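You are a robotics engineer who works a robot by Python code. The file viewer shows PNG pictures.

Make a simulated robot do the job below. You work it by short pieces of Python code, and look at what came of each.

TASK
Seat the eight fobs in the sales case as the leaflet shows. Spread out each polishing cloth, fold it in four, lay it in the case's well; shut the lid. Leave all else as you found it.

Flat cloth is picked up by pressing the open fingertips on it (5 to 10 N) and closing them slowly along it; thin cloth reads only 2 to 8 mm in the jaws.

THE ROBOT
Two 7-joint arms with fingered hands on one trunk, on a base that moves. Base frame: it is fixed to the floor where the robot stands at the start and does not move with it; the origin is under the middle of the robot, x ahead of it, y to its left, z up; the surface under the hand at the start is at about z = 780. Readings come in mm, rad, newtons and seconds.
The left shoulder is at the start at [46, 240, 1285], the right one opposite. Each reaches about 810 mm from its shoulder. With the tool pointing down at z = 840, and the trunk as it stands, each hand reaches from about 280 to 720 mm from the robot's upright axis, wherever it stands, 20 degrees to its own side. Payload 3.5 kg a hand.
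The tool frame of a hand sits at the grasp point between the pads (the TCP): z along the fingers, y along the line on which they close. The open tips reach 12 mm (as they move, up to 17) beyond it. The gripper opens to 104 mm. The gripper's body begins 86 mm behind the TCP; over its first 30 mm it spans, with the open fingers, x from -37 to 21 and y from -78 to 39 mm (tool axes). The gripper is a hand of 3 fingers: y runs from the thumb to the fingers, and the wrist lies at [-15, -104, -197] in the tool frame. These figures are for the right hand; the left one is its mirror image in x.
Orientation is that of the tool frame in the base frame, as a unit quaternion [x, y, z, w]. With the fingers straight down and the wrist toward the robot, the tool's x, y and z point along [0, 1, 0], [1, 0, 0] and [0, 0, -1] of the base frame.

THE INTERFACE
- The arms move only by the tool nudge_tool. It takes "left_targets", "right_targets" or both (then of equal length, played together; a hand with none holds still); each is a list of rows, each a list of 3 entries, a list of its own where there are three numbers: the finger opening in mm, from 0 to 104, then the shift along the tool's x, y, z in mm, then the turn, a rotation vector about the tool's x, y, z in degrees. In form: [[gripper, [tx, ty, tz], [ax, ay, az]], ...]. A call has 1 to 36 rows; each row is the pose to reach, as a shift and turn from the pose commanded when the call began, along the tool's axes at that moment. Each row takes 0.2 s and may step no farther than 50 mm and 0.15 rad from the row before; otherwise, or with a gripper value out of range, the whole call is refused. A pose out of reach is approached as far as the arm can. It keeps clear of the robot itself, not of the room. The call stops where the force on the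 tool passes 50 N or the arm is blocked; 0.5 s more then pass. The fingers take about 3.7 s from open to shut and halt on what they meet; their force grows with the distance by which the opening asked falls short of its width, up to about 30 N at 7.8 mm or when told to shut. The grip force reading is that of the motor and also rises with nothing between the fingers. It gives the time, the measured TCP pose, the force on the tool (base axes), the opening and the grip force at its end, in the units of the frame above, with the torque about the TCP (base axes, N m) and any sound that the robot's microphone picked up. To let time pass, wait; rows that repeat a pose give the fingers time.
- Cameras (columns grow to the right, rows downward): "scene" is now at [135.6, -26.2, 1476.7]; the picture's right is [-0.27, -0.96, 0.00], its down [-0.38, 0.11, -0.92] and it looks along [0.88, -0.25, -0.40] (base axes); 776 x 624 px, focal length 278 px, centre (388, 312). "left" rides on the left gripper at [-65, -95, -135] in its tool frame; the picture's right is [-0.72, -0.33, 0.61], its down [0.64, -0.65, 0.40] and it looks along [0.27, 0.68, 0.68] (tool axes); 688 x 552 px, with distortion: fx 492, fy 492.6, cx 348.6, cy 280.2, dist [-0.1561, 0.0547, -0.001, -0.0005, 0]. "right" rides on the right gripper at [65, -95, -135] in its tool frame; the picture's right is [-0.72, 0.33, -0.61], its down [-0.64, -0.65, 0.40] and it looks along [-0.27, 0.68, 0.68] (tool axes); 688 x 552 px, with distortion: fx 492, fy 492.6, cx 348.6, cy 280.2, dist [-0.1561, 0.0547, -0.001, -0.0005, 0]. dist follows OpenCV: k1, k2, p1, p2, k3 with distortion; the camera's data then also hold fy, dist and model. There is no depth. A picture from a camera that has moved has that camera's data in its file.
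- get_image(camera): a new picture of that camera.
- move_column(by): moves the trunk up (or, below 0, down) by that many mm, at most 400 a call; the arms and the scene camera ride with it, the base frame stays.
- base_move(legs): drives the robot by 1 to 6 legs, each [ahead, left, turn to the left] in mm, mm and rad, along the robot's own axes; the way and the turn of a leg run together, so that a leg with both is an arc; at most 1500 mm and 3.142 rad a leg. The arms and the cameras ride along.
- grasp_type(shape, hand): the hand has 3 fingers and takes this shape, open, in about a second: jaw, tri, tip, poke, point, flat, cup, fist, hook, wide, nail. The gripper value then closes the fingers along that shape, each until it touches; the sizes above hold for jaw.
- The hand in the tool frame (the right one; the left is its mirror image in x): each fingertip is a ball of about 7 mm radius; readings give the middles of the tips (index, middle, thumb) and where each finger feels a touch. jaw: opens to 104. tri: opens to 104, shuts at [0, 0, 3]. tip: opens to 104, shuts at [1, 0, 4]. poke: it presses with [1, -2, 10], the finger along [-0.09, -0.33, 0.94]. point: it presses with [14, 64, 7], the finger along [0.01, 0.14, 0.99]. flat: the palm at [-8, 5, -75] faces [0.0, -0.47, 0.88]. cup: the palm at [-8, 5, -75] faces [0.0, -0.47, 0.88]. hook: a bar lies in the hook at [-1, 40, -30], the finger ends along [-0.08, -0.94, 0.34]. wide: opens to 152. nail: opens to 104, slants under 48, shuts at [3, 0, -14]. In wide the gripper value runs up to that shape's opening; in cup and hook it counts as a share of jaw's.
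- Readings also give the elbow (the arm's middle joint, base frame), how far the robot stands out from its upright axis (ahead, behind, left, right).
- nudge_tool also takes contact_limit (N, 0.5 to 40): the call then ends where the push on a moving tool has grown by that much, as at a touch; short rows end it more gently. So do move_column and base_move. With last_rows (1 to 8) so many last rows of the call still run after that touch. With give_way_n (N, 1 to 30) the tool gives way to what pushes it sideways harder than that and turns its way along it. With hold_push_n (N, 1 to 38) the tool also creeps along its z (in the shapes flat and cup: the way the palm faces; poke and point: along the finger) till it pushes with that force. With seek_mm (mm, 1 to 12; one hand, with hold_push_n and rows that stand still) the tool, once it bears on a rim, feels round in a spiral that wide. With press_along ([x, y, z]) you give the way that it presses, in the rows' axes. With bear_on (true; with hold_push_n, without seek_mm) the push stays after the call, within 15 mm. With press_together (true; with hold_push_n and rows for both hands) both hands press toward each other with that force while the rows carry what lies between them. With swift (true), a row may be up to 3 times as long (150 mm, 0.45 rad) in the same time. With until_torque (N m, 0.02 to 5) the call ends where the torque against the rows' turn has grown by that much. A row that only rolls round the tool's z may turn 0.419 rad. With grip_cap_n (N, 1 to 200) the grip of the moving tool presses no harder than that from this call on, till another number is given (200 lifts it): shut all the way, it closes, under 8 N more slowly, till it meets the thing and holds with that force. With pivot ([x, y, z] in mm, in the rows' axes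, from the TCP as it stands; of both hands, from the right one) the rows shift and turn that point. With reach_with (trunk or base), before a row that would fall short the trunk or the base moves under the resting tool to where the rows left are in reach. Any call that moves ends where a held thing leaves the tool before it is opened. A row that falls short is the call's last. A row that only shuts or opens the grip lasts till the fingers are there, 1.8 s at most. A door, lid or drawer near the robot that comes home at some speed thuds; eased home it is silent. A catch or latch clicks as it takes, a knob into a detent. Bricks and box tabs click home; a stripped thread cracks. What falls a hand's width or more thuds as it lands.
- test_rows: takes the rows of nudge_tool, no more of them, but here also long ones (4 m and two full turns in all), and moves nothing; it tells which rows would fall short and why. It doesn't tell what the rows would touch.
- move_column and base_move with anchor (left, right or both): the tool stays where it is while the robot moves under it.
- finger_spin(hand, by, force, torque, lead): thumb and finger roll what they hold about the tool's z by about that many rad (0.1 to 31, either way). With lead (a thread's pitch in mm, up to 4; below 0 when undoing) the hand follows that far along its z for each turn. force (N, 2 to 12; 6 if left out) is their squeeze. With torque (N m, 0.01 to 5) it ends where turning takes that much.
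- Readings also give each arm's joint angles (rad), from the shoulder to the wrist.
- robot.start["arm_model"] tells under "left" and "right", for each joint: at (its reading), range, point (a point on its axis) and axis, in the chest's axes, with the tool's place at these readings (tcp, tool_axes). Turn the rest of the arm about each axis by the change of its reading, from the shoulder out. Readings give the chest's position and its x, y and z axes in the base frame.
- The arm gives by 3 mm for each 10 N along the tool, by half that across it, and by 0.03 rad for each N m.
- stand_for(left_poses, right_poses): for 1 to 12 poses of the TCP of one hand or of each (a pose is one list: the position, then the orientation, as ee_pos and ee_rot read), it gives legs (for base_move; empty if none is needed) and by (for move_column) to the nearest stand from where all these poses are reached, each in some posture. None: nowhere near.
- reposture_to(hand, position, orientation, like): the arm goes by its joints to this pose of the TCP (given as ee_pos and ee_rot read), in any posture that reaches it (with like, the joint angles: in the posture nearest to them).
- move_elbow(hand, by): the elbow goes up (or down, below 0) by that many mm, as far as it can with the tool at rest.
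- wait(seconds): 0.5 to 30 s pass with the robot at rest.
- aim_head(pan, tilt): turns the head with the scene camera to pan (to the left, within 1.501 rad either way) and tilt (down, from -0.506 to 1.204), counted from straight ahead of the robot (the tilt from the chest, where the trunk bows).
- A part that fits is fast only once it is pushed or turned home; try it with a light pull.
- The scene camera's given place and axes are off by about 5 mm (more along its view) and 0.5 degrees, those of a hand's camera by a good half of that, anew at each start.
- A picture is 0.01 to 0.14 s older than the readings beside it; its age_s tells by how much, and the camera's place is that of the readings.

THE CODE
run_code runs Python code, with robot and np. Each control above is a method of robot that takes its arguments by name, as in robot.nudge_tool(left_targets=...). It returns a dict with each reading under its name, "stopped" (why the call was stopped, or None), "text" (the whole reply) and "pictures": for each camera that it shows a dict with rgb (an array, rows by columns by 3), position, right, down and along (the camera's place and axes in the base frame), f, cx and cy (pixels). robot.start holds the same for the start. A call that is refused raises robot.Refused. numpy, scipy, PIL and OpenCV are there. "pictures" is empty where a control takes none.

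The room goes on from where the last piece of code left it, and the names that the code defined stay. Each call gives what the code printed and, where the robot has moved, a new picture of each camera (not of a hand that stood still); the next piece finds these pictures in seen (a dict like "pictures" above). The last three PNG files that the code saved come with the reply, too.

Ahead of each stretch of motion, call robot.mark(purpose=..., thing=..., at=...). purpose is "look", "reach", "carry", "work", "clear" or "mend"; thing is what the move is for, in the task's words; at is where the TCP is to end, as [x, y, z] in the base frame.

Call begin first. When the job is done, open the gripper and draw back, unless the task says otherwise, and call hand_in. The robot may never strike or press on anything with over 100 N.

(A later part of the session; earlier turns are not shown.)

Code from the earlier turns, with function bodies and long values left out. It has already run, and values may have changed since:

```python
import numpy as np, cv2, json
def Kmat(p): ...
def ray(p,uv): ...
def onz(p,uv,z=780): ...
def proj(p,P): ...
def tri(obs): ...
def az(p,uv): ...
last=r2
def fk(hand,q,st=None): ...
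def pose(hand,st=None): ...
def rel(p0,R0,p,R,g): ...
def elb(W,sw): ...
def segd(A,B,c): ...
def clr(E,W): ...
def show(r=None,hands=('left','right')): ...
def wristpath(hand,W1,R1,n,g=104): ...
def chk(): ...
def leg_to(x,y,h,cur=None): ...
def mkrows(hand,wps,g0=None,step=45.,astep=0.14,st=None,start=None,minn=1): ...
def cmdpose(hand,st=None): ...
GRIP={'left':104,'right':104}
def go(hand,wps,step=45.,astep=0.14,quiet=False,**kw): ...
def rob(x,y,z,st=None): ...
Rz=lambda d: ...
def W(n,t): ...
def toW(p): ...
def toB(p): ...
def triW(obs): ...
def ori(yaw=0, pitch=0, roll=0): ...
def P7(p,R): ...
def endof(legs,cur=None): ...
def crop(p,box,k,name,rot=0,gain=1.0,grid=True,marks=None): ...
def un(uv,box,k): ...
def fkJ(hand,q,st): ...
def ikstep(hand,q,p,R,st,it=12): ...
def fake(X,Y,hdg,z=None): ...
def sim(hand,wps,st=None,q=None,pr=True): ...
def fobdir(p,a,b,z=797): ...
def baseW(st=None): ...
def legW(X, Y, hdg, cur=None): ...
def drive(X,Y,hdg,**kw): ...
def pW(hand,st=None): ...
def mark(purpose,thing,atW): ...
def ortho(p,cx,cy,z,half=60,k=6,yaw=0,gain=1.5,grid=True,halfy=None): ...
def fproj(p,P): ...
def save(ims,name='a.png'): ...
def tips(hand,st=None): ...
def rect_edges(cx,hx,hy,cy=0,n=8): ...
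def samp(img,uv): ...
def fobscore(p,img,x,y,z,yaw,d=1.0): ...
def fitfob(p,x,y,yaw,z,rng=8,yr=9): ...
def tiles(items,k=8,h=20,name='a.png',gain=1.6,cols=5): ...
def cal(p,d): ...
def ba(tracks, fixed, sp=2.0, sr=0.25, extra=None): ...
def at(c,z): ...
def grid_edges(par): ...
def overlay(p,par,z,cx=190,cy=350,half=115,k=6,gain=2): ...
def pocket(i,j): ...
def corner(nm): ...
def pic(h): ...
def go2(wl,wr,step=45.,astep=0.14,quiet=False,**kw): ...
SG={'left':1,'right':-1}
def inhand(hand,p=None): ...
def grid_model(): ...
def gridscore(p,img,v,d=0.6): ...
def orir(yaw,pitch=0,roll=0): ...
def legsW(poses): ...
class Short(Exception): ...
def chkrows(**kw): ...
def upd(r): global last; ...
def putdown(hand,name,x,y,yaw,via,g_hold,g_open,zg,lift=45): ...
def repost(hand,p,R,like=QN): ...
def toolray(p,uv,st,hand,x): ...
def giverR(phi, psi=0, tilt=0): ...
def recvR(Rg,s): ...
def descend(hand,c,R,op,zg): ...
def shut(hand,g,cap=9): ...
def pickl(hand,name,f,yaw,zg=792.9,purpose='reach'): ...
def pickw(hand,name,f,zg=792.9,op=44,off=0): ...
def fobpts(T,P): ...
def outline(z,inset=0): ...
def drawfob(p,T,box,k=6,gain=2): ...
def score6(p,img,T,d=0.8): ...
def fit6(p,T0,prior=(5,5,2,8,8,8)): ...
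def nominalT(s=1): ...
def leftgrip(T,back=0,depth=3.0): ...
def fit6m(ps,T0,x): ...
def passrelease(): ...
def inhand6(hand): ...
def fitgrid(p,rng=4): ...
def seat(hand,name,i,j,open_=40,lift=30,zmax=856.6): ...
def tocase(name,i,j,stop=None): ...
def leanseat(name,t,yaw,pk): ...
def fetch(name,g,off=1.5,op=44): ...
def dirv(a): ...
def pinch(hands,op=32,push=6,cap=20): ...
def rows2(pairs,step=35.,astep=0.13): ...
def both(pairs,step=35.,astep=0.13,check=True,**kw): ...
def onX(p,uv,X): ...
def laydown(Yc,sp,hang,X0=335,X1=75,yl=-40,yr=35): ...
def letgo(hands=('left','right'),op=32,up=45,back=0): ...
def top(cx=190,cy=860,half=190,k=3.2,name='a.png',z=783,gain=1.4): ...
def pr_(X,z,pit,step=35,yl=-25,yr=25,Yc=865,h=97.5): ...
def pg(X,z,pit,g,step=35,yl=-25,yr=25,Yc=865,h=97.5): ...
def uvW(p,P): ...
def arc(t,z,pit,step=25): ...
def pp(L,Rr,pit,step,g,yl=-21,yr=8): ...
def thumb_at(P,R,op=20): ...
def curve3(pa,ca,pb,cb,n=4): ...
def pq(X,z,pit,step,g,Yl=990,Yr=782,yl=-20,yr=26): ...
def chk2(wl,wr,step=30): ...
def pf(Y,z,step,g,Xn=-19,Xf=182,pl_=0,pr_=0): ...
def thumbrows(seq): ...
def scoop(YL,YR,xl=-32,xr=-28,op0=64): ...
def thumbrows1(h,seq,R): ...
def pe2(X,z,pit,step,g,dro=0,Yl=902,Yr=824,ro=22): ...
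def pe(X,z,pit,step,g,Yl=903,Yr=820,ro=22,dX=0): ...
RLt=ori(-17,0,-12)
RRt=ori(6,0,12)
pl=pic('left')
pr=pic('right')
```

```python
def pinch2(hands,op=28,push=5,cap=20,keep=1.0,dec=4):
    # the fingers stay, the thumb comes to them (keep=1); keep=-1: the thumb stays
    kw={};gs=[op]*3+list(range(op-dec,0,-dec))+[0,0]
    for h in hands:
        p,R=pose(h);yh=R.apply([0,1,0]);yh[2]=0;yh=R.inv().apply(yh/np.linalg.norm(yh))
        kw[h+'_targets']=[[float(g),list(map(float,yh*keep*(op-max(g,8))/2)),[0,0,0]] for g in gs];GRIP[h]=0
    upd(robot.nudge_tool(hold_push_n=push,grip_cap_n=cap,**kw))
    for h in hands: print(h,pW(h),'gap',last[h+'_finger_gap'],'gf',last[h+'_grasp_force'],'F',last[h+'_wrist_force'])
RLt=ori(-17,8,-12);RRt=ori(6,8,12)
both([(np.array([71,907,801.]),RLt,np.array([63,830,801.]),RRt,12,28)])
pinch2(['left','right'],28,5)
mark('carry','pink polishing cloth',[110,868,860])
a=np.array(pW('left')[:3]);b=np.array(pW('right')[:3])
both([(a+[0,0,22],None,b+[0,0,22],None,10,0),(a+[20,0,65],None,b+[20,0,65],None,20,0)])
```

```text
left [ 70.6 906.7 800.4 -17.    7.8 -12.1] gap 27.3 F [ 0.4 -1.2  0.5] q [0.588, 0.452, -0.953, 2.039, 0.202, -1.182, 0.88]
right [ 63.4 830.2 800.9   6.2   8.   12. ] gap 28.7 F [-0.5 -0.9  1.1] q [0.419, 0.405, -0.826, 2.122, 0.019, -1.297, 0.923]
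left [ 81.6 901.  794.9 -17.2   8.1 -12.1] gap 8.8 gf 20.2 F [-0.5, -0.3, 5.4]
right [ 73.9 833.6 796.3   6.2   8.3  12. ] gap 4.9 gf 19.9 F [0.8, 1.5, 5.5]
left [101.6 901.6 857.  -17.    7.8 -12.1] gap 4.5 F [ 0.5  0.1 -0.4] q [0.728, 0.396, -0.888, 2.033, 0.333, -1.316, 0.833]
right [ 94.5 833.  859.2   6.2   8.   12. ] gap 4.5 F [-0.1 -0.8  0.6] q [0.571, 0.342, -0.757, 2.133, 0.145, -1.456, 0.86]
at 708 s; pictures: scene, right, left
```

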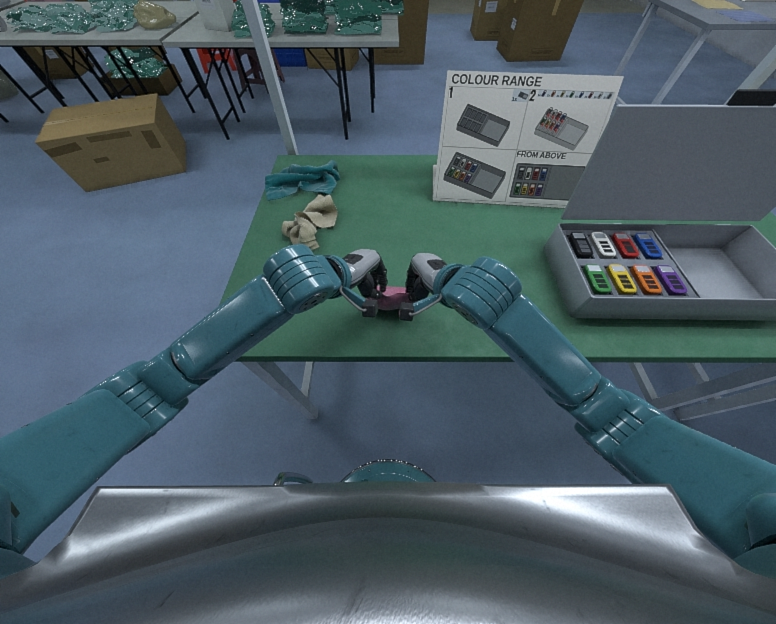

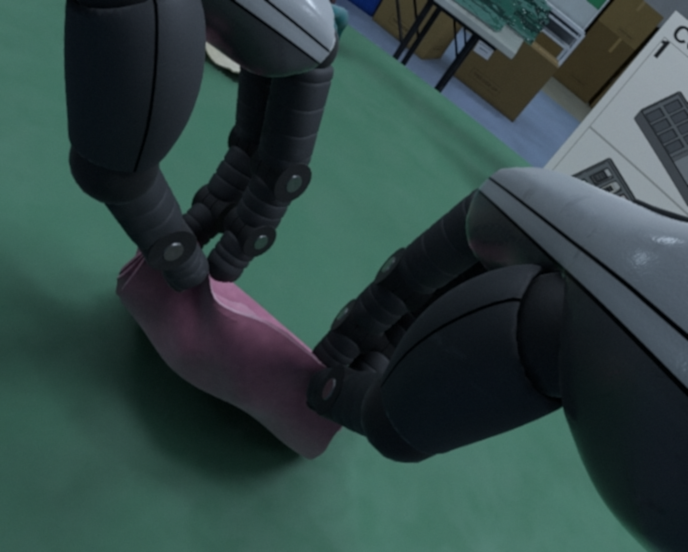

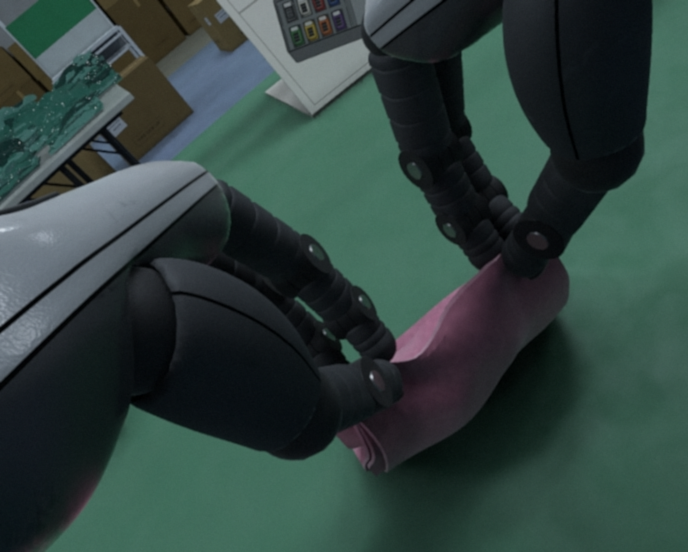

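```python
RLt=ori(-14,3,-12);RRt=ori(9,3,12)
def pt(X,z,step,g,d=2): return (np.array([X+d,903,z],float),RLt,np.array([X-d,834,z],float),RRt,step,g)
path=[pt(60,815,18,0),pt(40,805,14,0),pt(-17,804,16,0)]
r=rows2(path);print(chkrows(left_targets=r['left'],right_targets=r['right']))
mark('mend','pink polishing cloth',[-17,868,804])
both(path)
S=top(50,868,110,4.4)
```

```text
['every row is in reach']
left [-15.3 903.  803.7 -13.9   3.1 -11.7] gap 2.1 F [ 1.  -0.6  0. ] q [0.459, 0.445, -1.031, 2.272, 0.051, -1.433, 1.004]
right [-19.8 833.8 803.5   9.1   2.9  11.9] gap 4.5 F [ 0.1 -0.6  0.9] q [0.297, 0.44, -0.883, 2.335, -0.012, -1.452, 0.932]
at 710 s; pictures: scene, right, left, a.png
```

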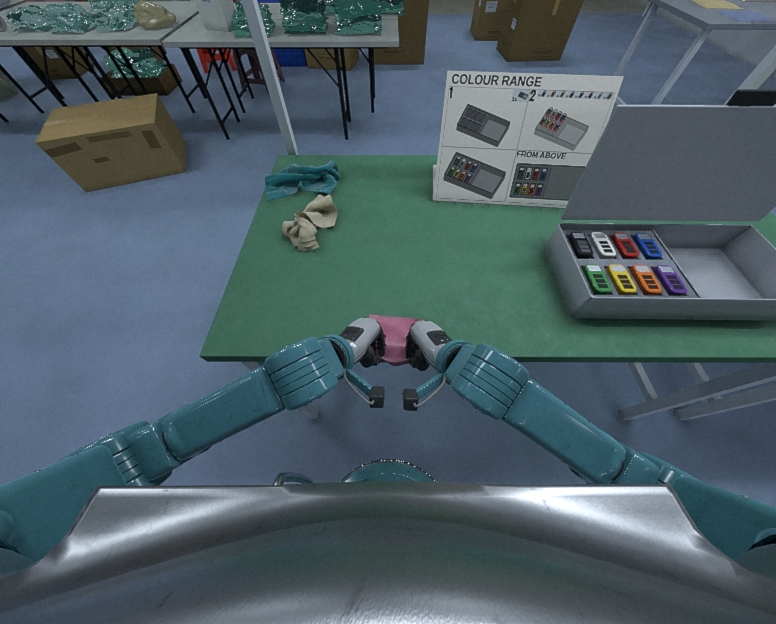

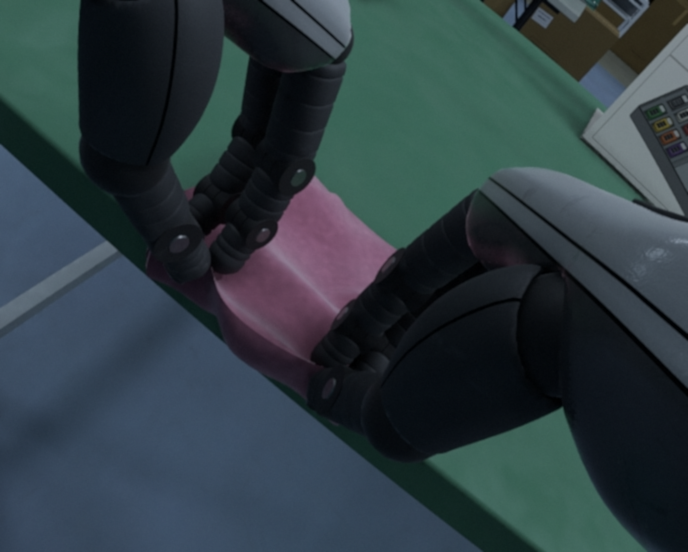

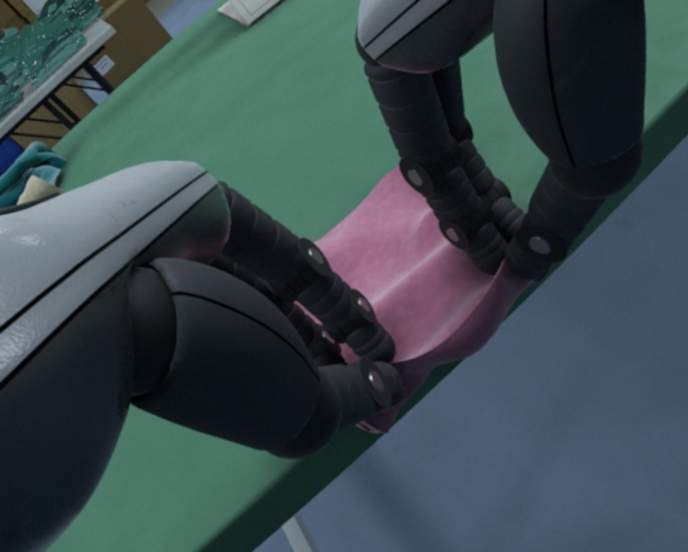

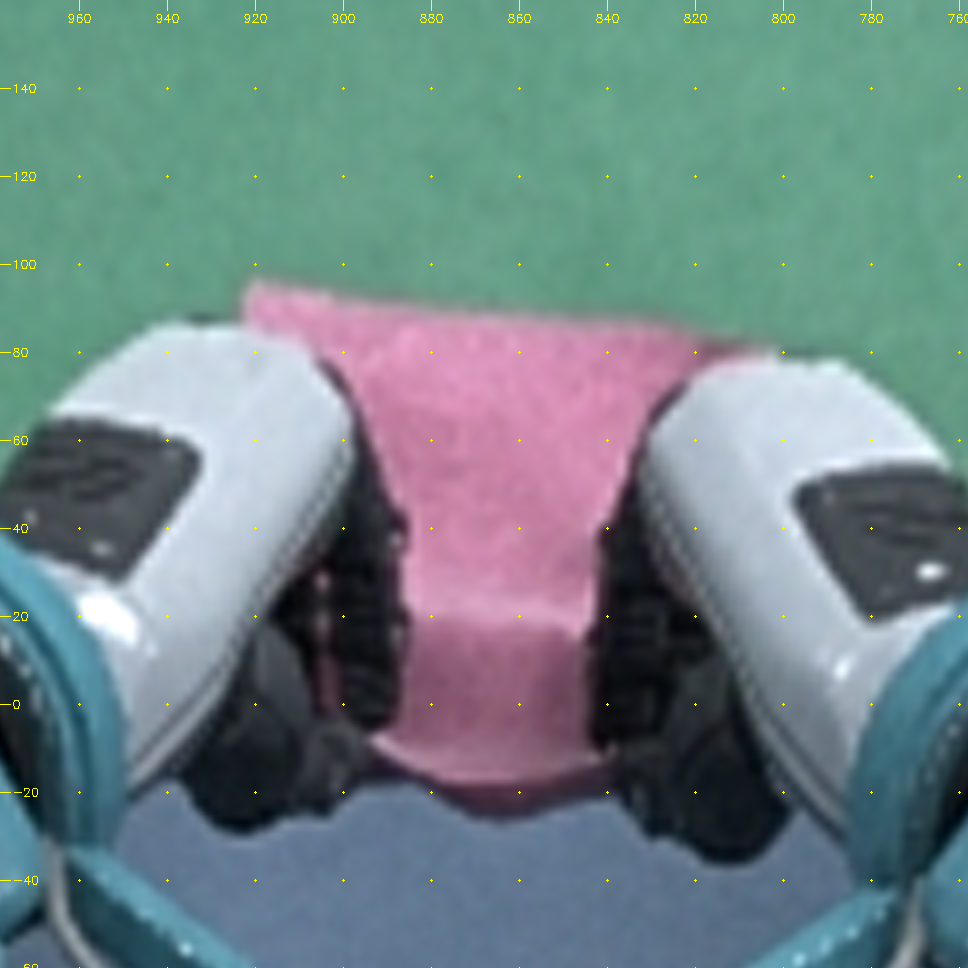

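```python
both([pt(-26,804,10,0),pt(-26,804,10,22),pt(-26,804,10,22),pt(-20,835,16,30)])
S=top(50,868,110,4.4,name='b.png')
mark('reach','pink polishing cloth',[-70,865,790])
drive(-515,868,0)
wl=[(toB([-72,906,792]),ori(0,55,-23),54)];wr=[(toB([-72,826,792]),ori(0,55,23),54)]
print(chk2(wl,wr))
S=top(50,868,110,4.4)
```

```text
left [-17.9 903.1 834.7 -13.9   3.3 -12.2] gap 29.0 F [ 1.  -1.  -0.6] q [0.49, 0.422, -0.998, 2.349, 0.094, -1.539, 0.99]
right [-21.2 834.2 835.2   9.1   2.9  11.9] gap 27.6 F [-0.5 -0.7  0.6] q [0.34, 0.407, -0.86, 2.41, 0.026, -1.58, 0.911]
t 713.7 stopped None | base [1821.3, -370.8, -2.859] chest [1767.5, -386.2, 1167.6]
base W [-510.5  867.1   -0.1]
['every row is in reach']
at 714 s; pictures: scene, right, left, b.png, a.png
```

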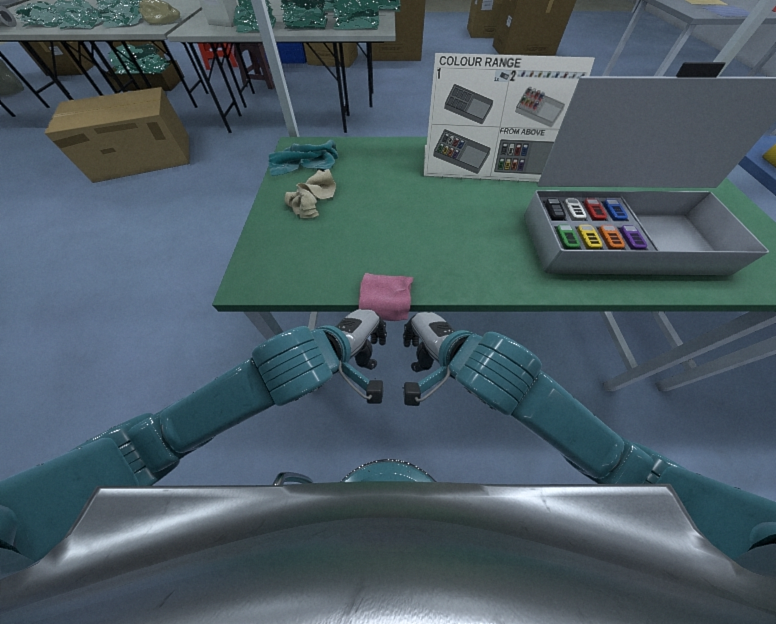

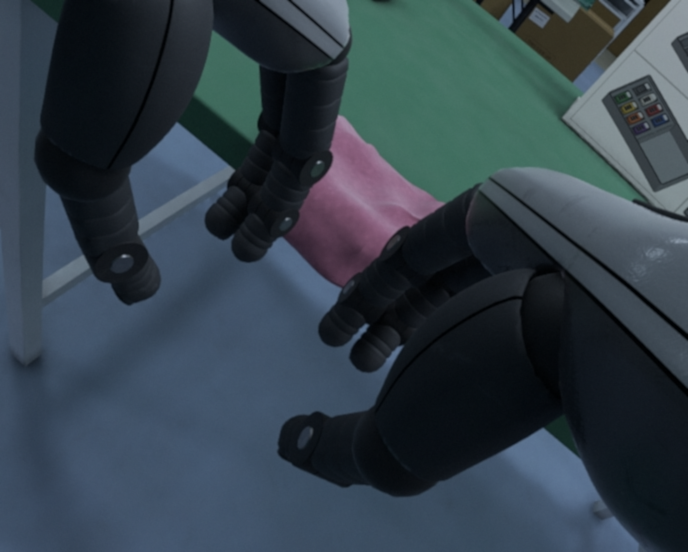

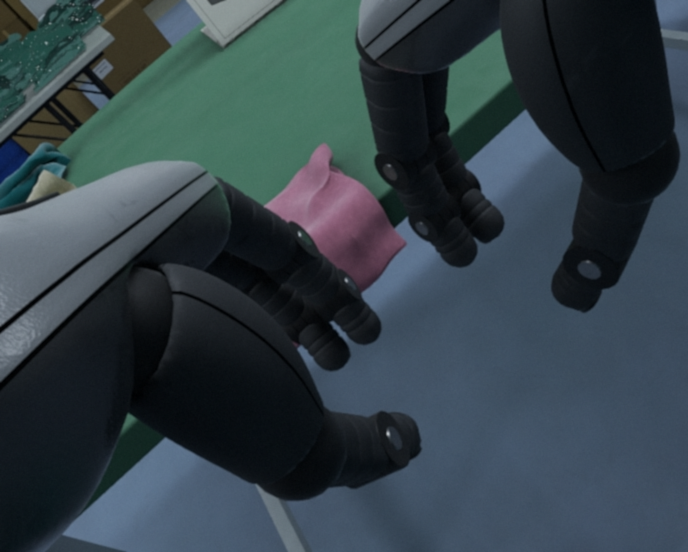

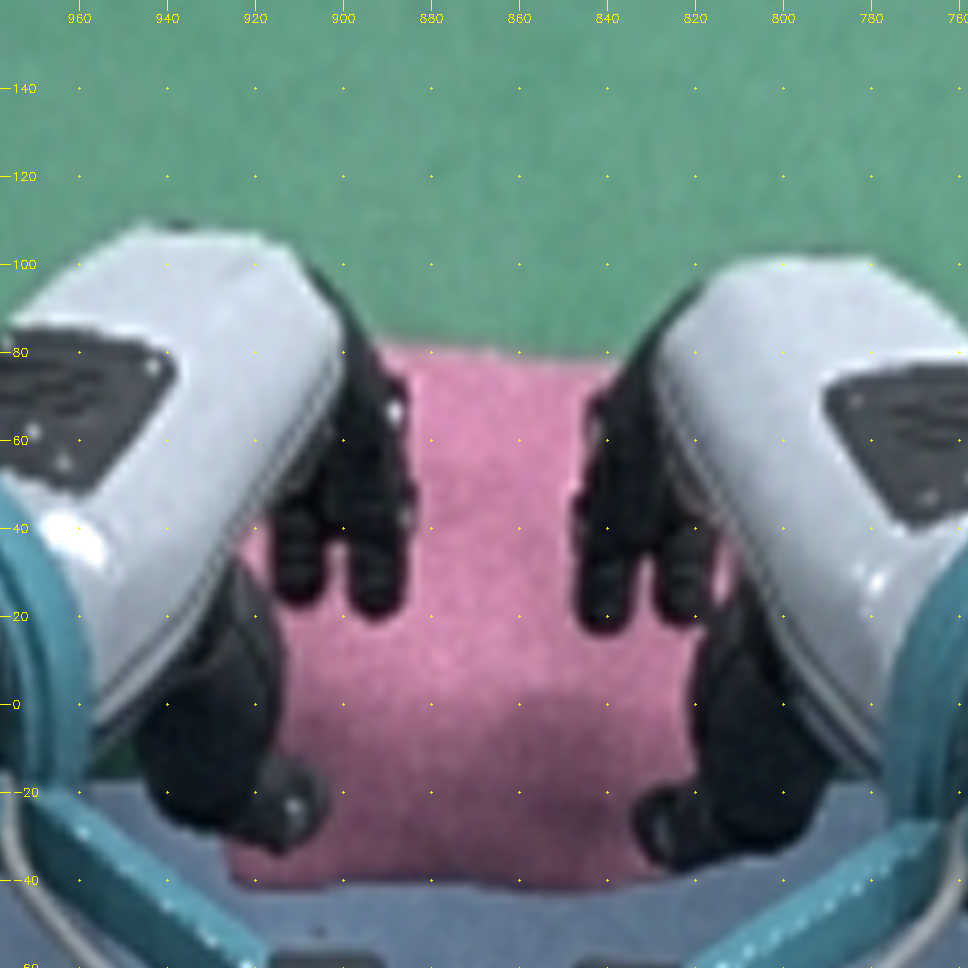

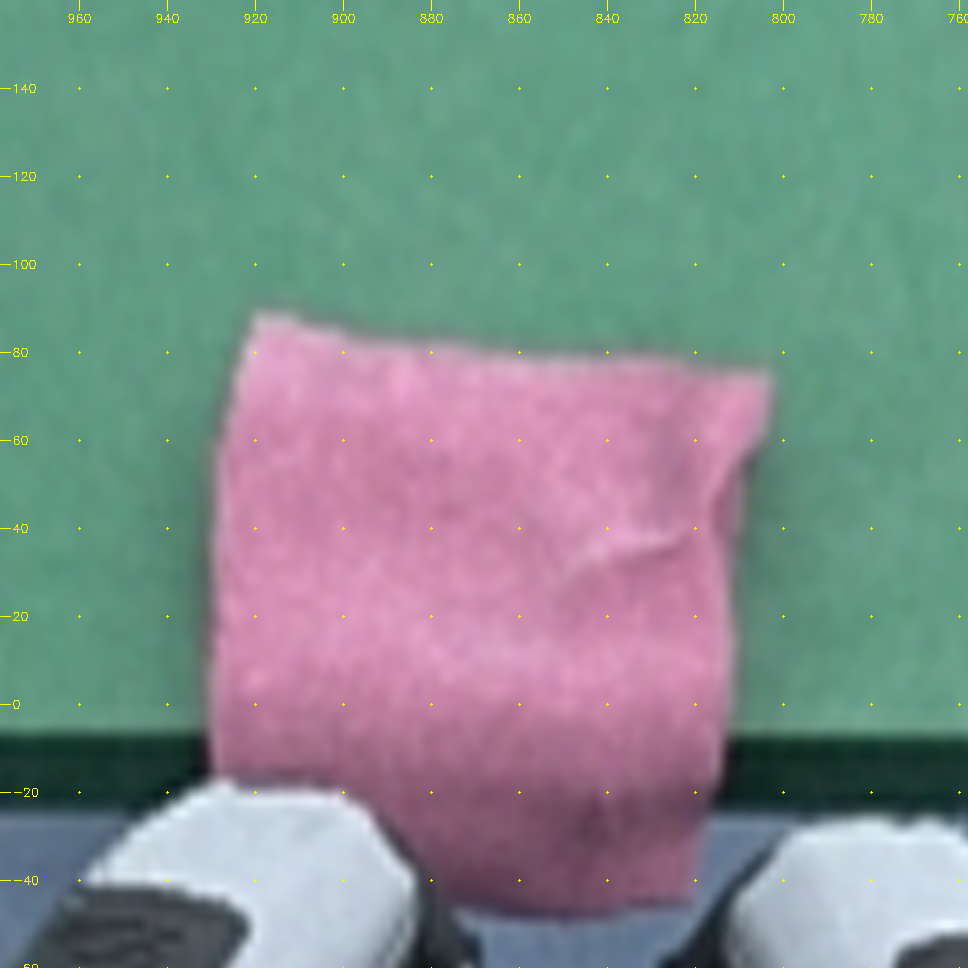

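```python
wl=[(toB([-75,909,785]),ori(0,55,-23),60)];wr=[(toB([-75,836,785]),ori(0,55,23),60)]
print(chk2(wl,wr))
go2(wl,wr,step=35,quiet=True);print(pW('left'),pW('right'),last['left_joint angles'],last['right_joint angles'])
pl=pic('left');pr=pic('right');crop(pl,(320,240,640,480),3.4,'a.png',gain=2);crop(pr,(70,240,390,480),3.4,'b.png',gain=2)
```

```text
['every row is in reach']
[-75.5 909.4 784.3  -0.2  55.  -22.6] [-75.5 836.3 784.2   0.3  54.9  22.7] [0.096, 0.447, -0.951, 1.777, -1.721, -0.703, 2.19] [0.017, 0.349, -0.836, 1.759, -1.834, -0.59, 2.211]
at 716 s; pictures: scene, right, left, a.png, b.png
```

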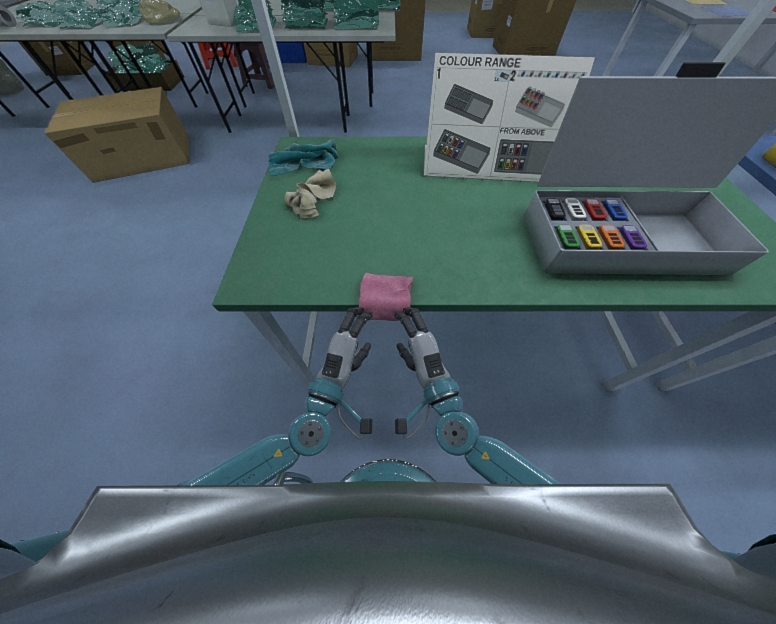

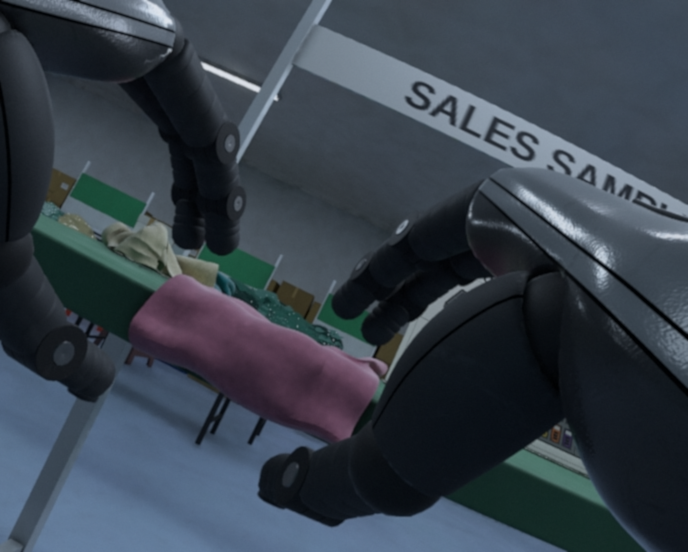

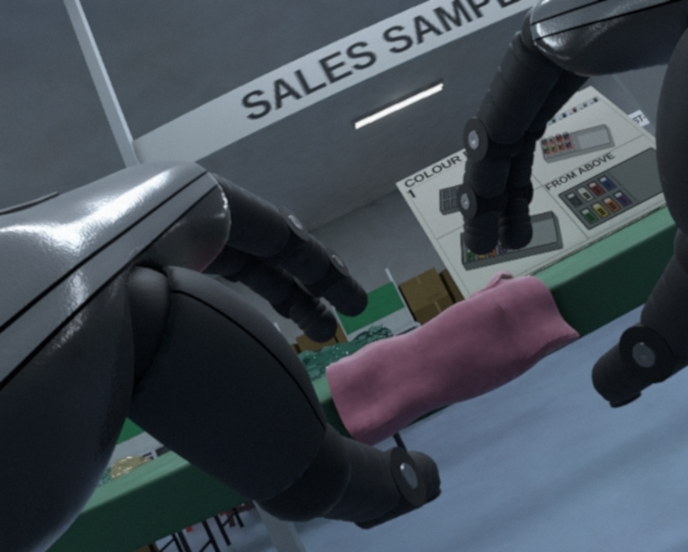

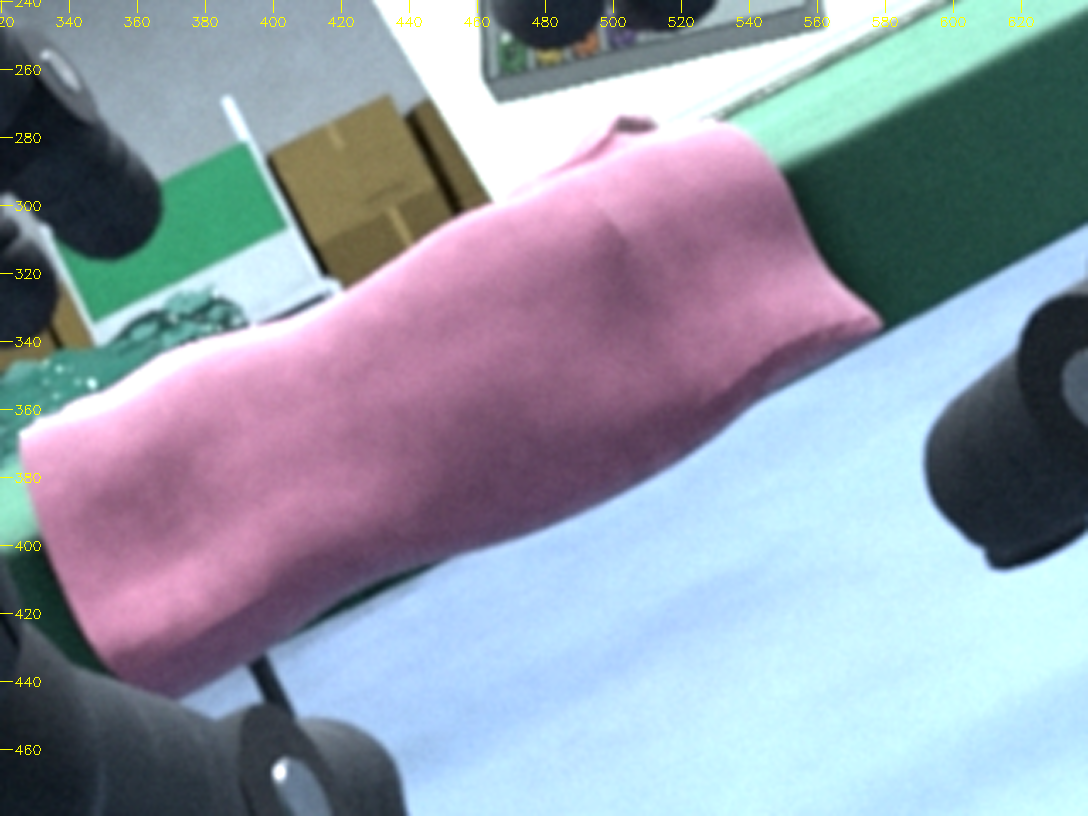

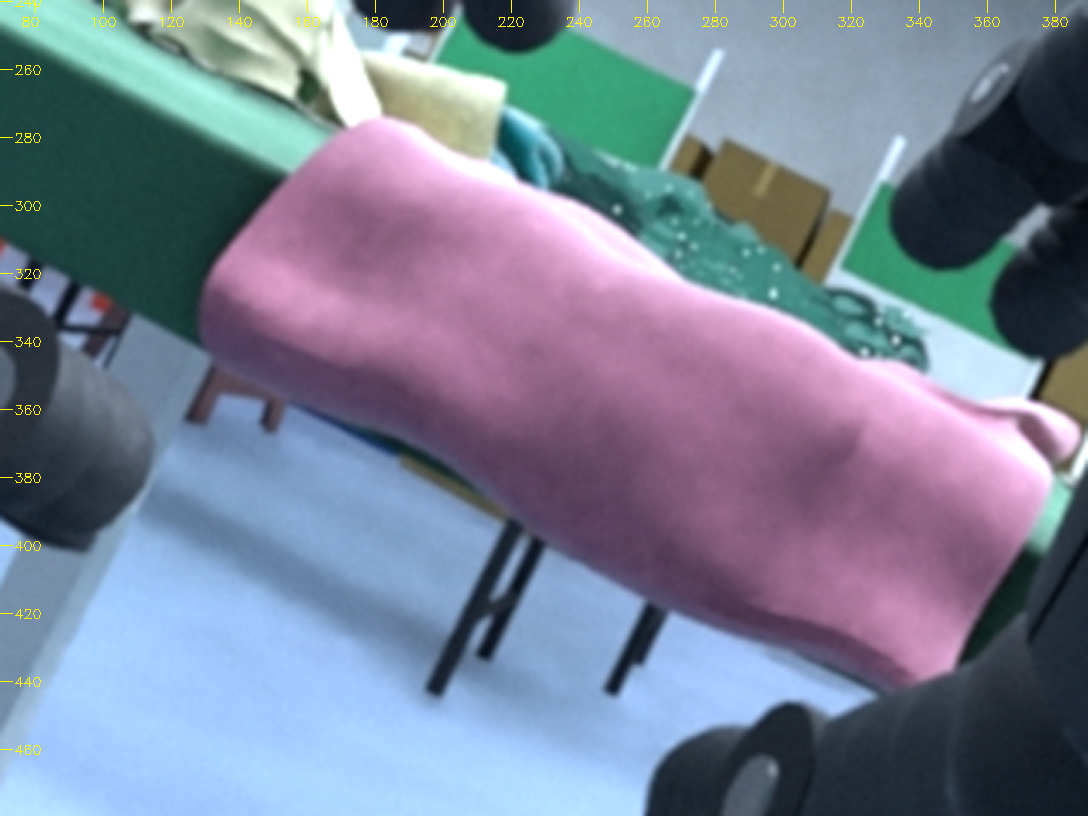

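```python
RO={'left':ori(0,55,-23),'right':ori(0,55,23)}
def scoop2(YL,YR,z0=739,z1=788,x0=-15,x1=-19,op0=70,start=-80):
    seq=[(op0,{'left':[x,YL,z],'right':[x,YR,z]}) for x,z in [(start,z0+5),(-55,z0),(-32,z0),(x0,z0),(x0,z0)]]
    for op in np.linspace(op0,0,15)[1:]:
        t=1-op/op0;z=z0+(z1-z0)*t**0.9;x=x0+(x1-x0)*t**2
        seq.append((op,{'left':[x,YL,z],'right':[x,YR,z]}))
    seq+=[seq[-1]]*2
    return thumbrows(seq)
r=scoop2(908,836);print(chkrows(left_targets=r['left'],right_targets=r['right']))
mark('reach','pink polishing cloth',[-17,872,796])
upd(robot.nudge_tool(left_targets=r['left'],right_targets=r['right'],grip_cap_n=20));GRIP['left']=GRIP['right']=0
for h in SG: print(pW(h),last[h+'_finger_gap'],last[h+'_grasp_force'],last[h+'_wrist_force'])
S=top(50,868,110,4.4)
```

```text
['every row is in reach']
[-16.  908.2 797.2  -0.   55.  -23.4] 0.0 20.3 [-1.5, 1.1, 0.8]
[-16.3 834.4 797.7   0.1  55.   22.7] 0.0 19.7 [0.3, 0.7, 3.4]
at 720 s; pictures: scene, right, left, a.png
```

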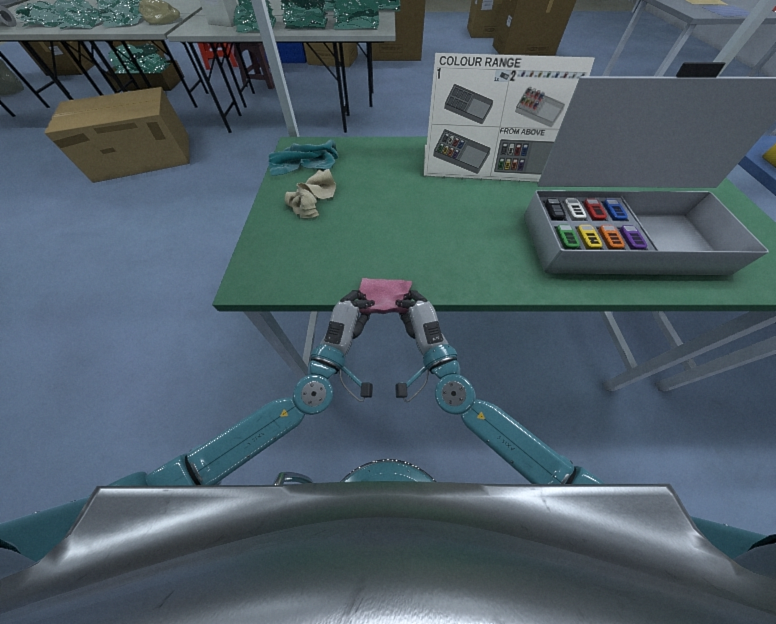

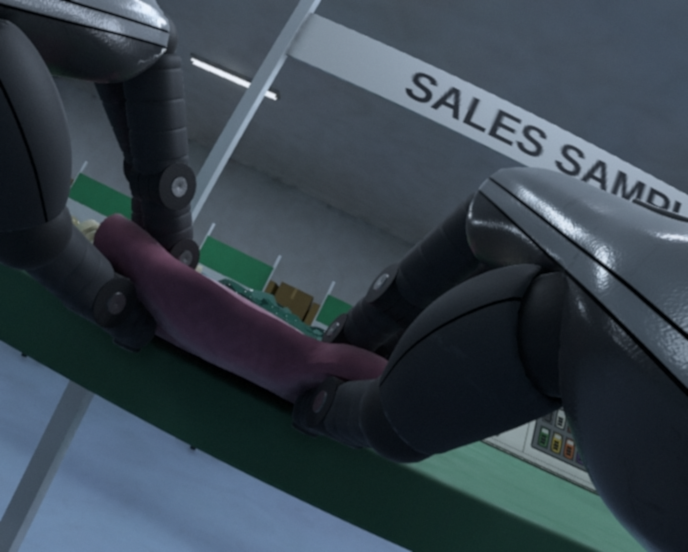

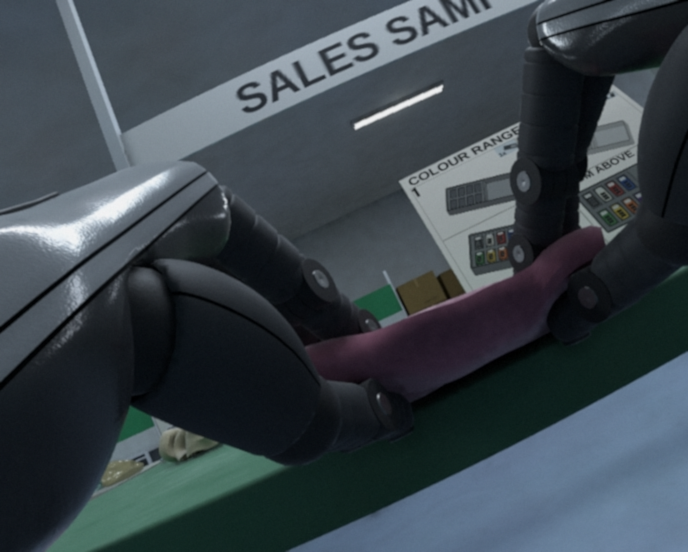

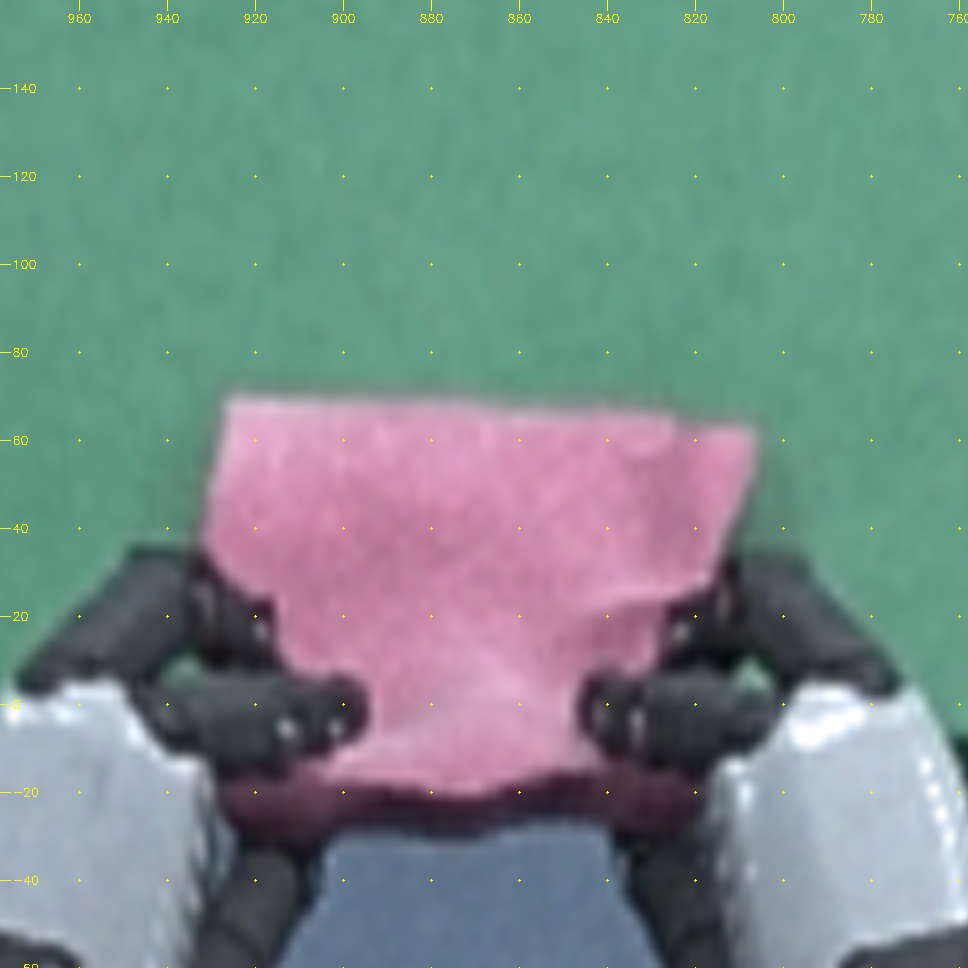

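```python
def pe(X,z,pit,step,g,Yl=909,Yr=834,ro=23,dX=0): return (np.array([X+dX,Yl,z],float),ori(0,pit,-ro),np.array([X,Yr,z],float),ori(0,pit,ro),step,g)
mark('carry','pink polishing cloth',[40,872,990])
both([pe(-8,820,50,12,0),pe(25,880,30,20,0),pe(45,990,12,28,0)])
print(last['left_fingertips'],last['right_fingertips'])
S=pic('scene');crop(S,(320,180,460,300),7,'a.png',gain=1.6)
```

```text
left [ 45.  909.  989.8   0.3  12.1 -22.9] gap 0.0 F [ 0.4 -2.4 -0.9] q [0.99, 0.387, -0.757, 2.021, 0.438, -1.463, 1.093]
right [ 45.2 832.9 988.5   0.1  12.   23.2] gap 0.0 F [-0.5  0.4  1.3] q [0.937, 0.305, -0.693, 2.004, 0.389, -1.487, 1.014]
[[-7.6, 1.2, 4.4], [10.2, 4.6, 3.7], [0.2, -14.5, 4.0]] [[7.2, 3.7, 5.5], [-14.1, 3.1, 5.4], [2.0, -12.1, 3.6]]
at 724 s; pictures: scene, right, left, a.png
```

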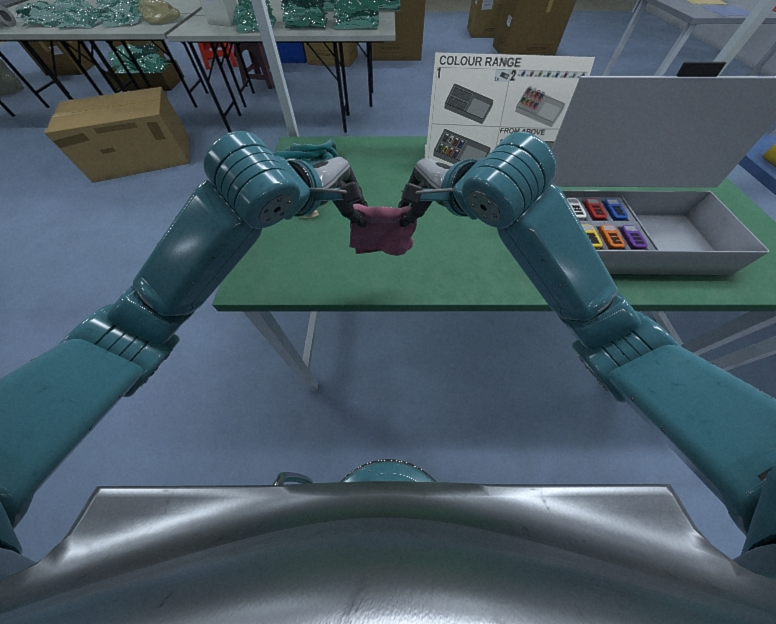

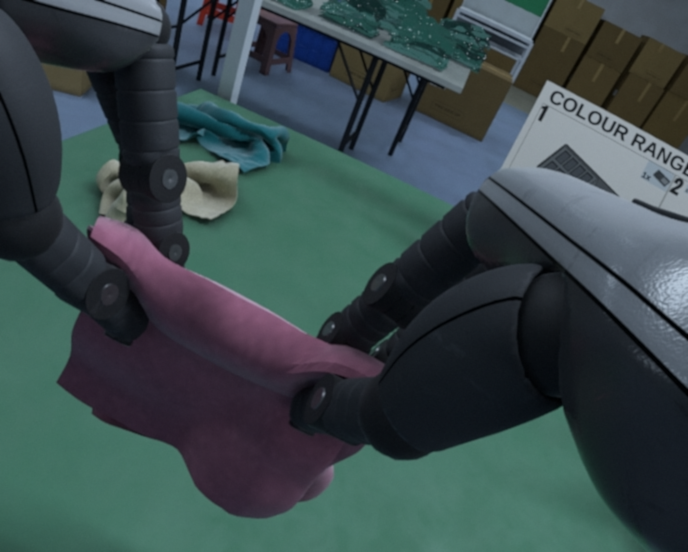

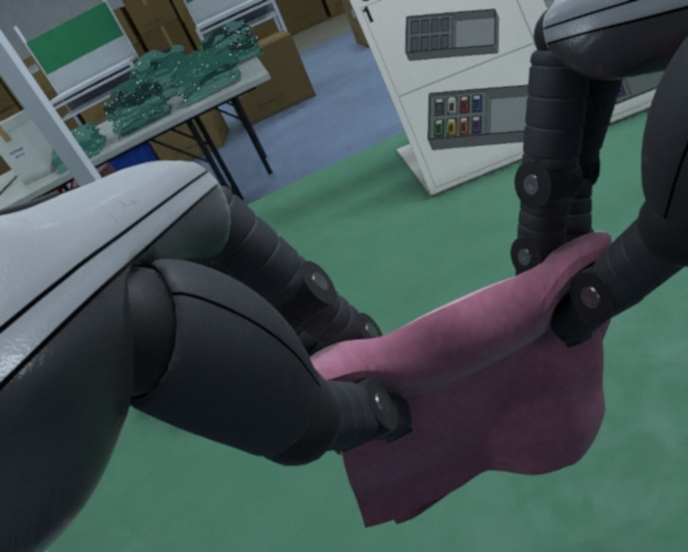

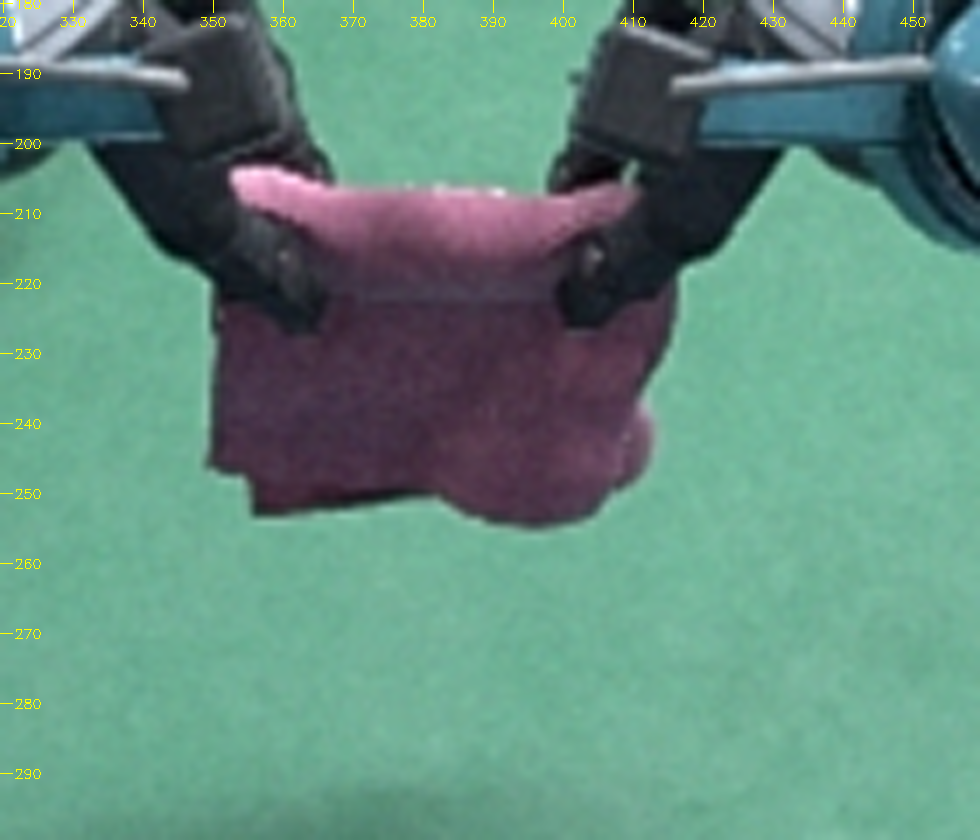

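```python
mark('carry','pink polishing cloth',[175,135,990])
drive(-385,135,0)
print(pW('left'),pW('right'))
S=top(190,135,150,3.4,z=861)
```

```text
t 727.9 stopped None | base [1497.8, 285.6, -2.851] chest [1441.7, 266.9, 1167.2]
base W [-384.3  146.3    0.3]
[173.9 195.7 989.8   0.9  12.1 -22.9] [175.1 119.3 988.6   0.6  12.   23.3]
at 728 s; pictures: scene, right, left, a.png
```

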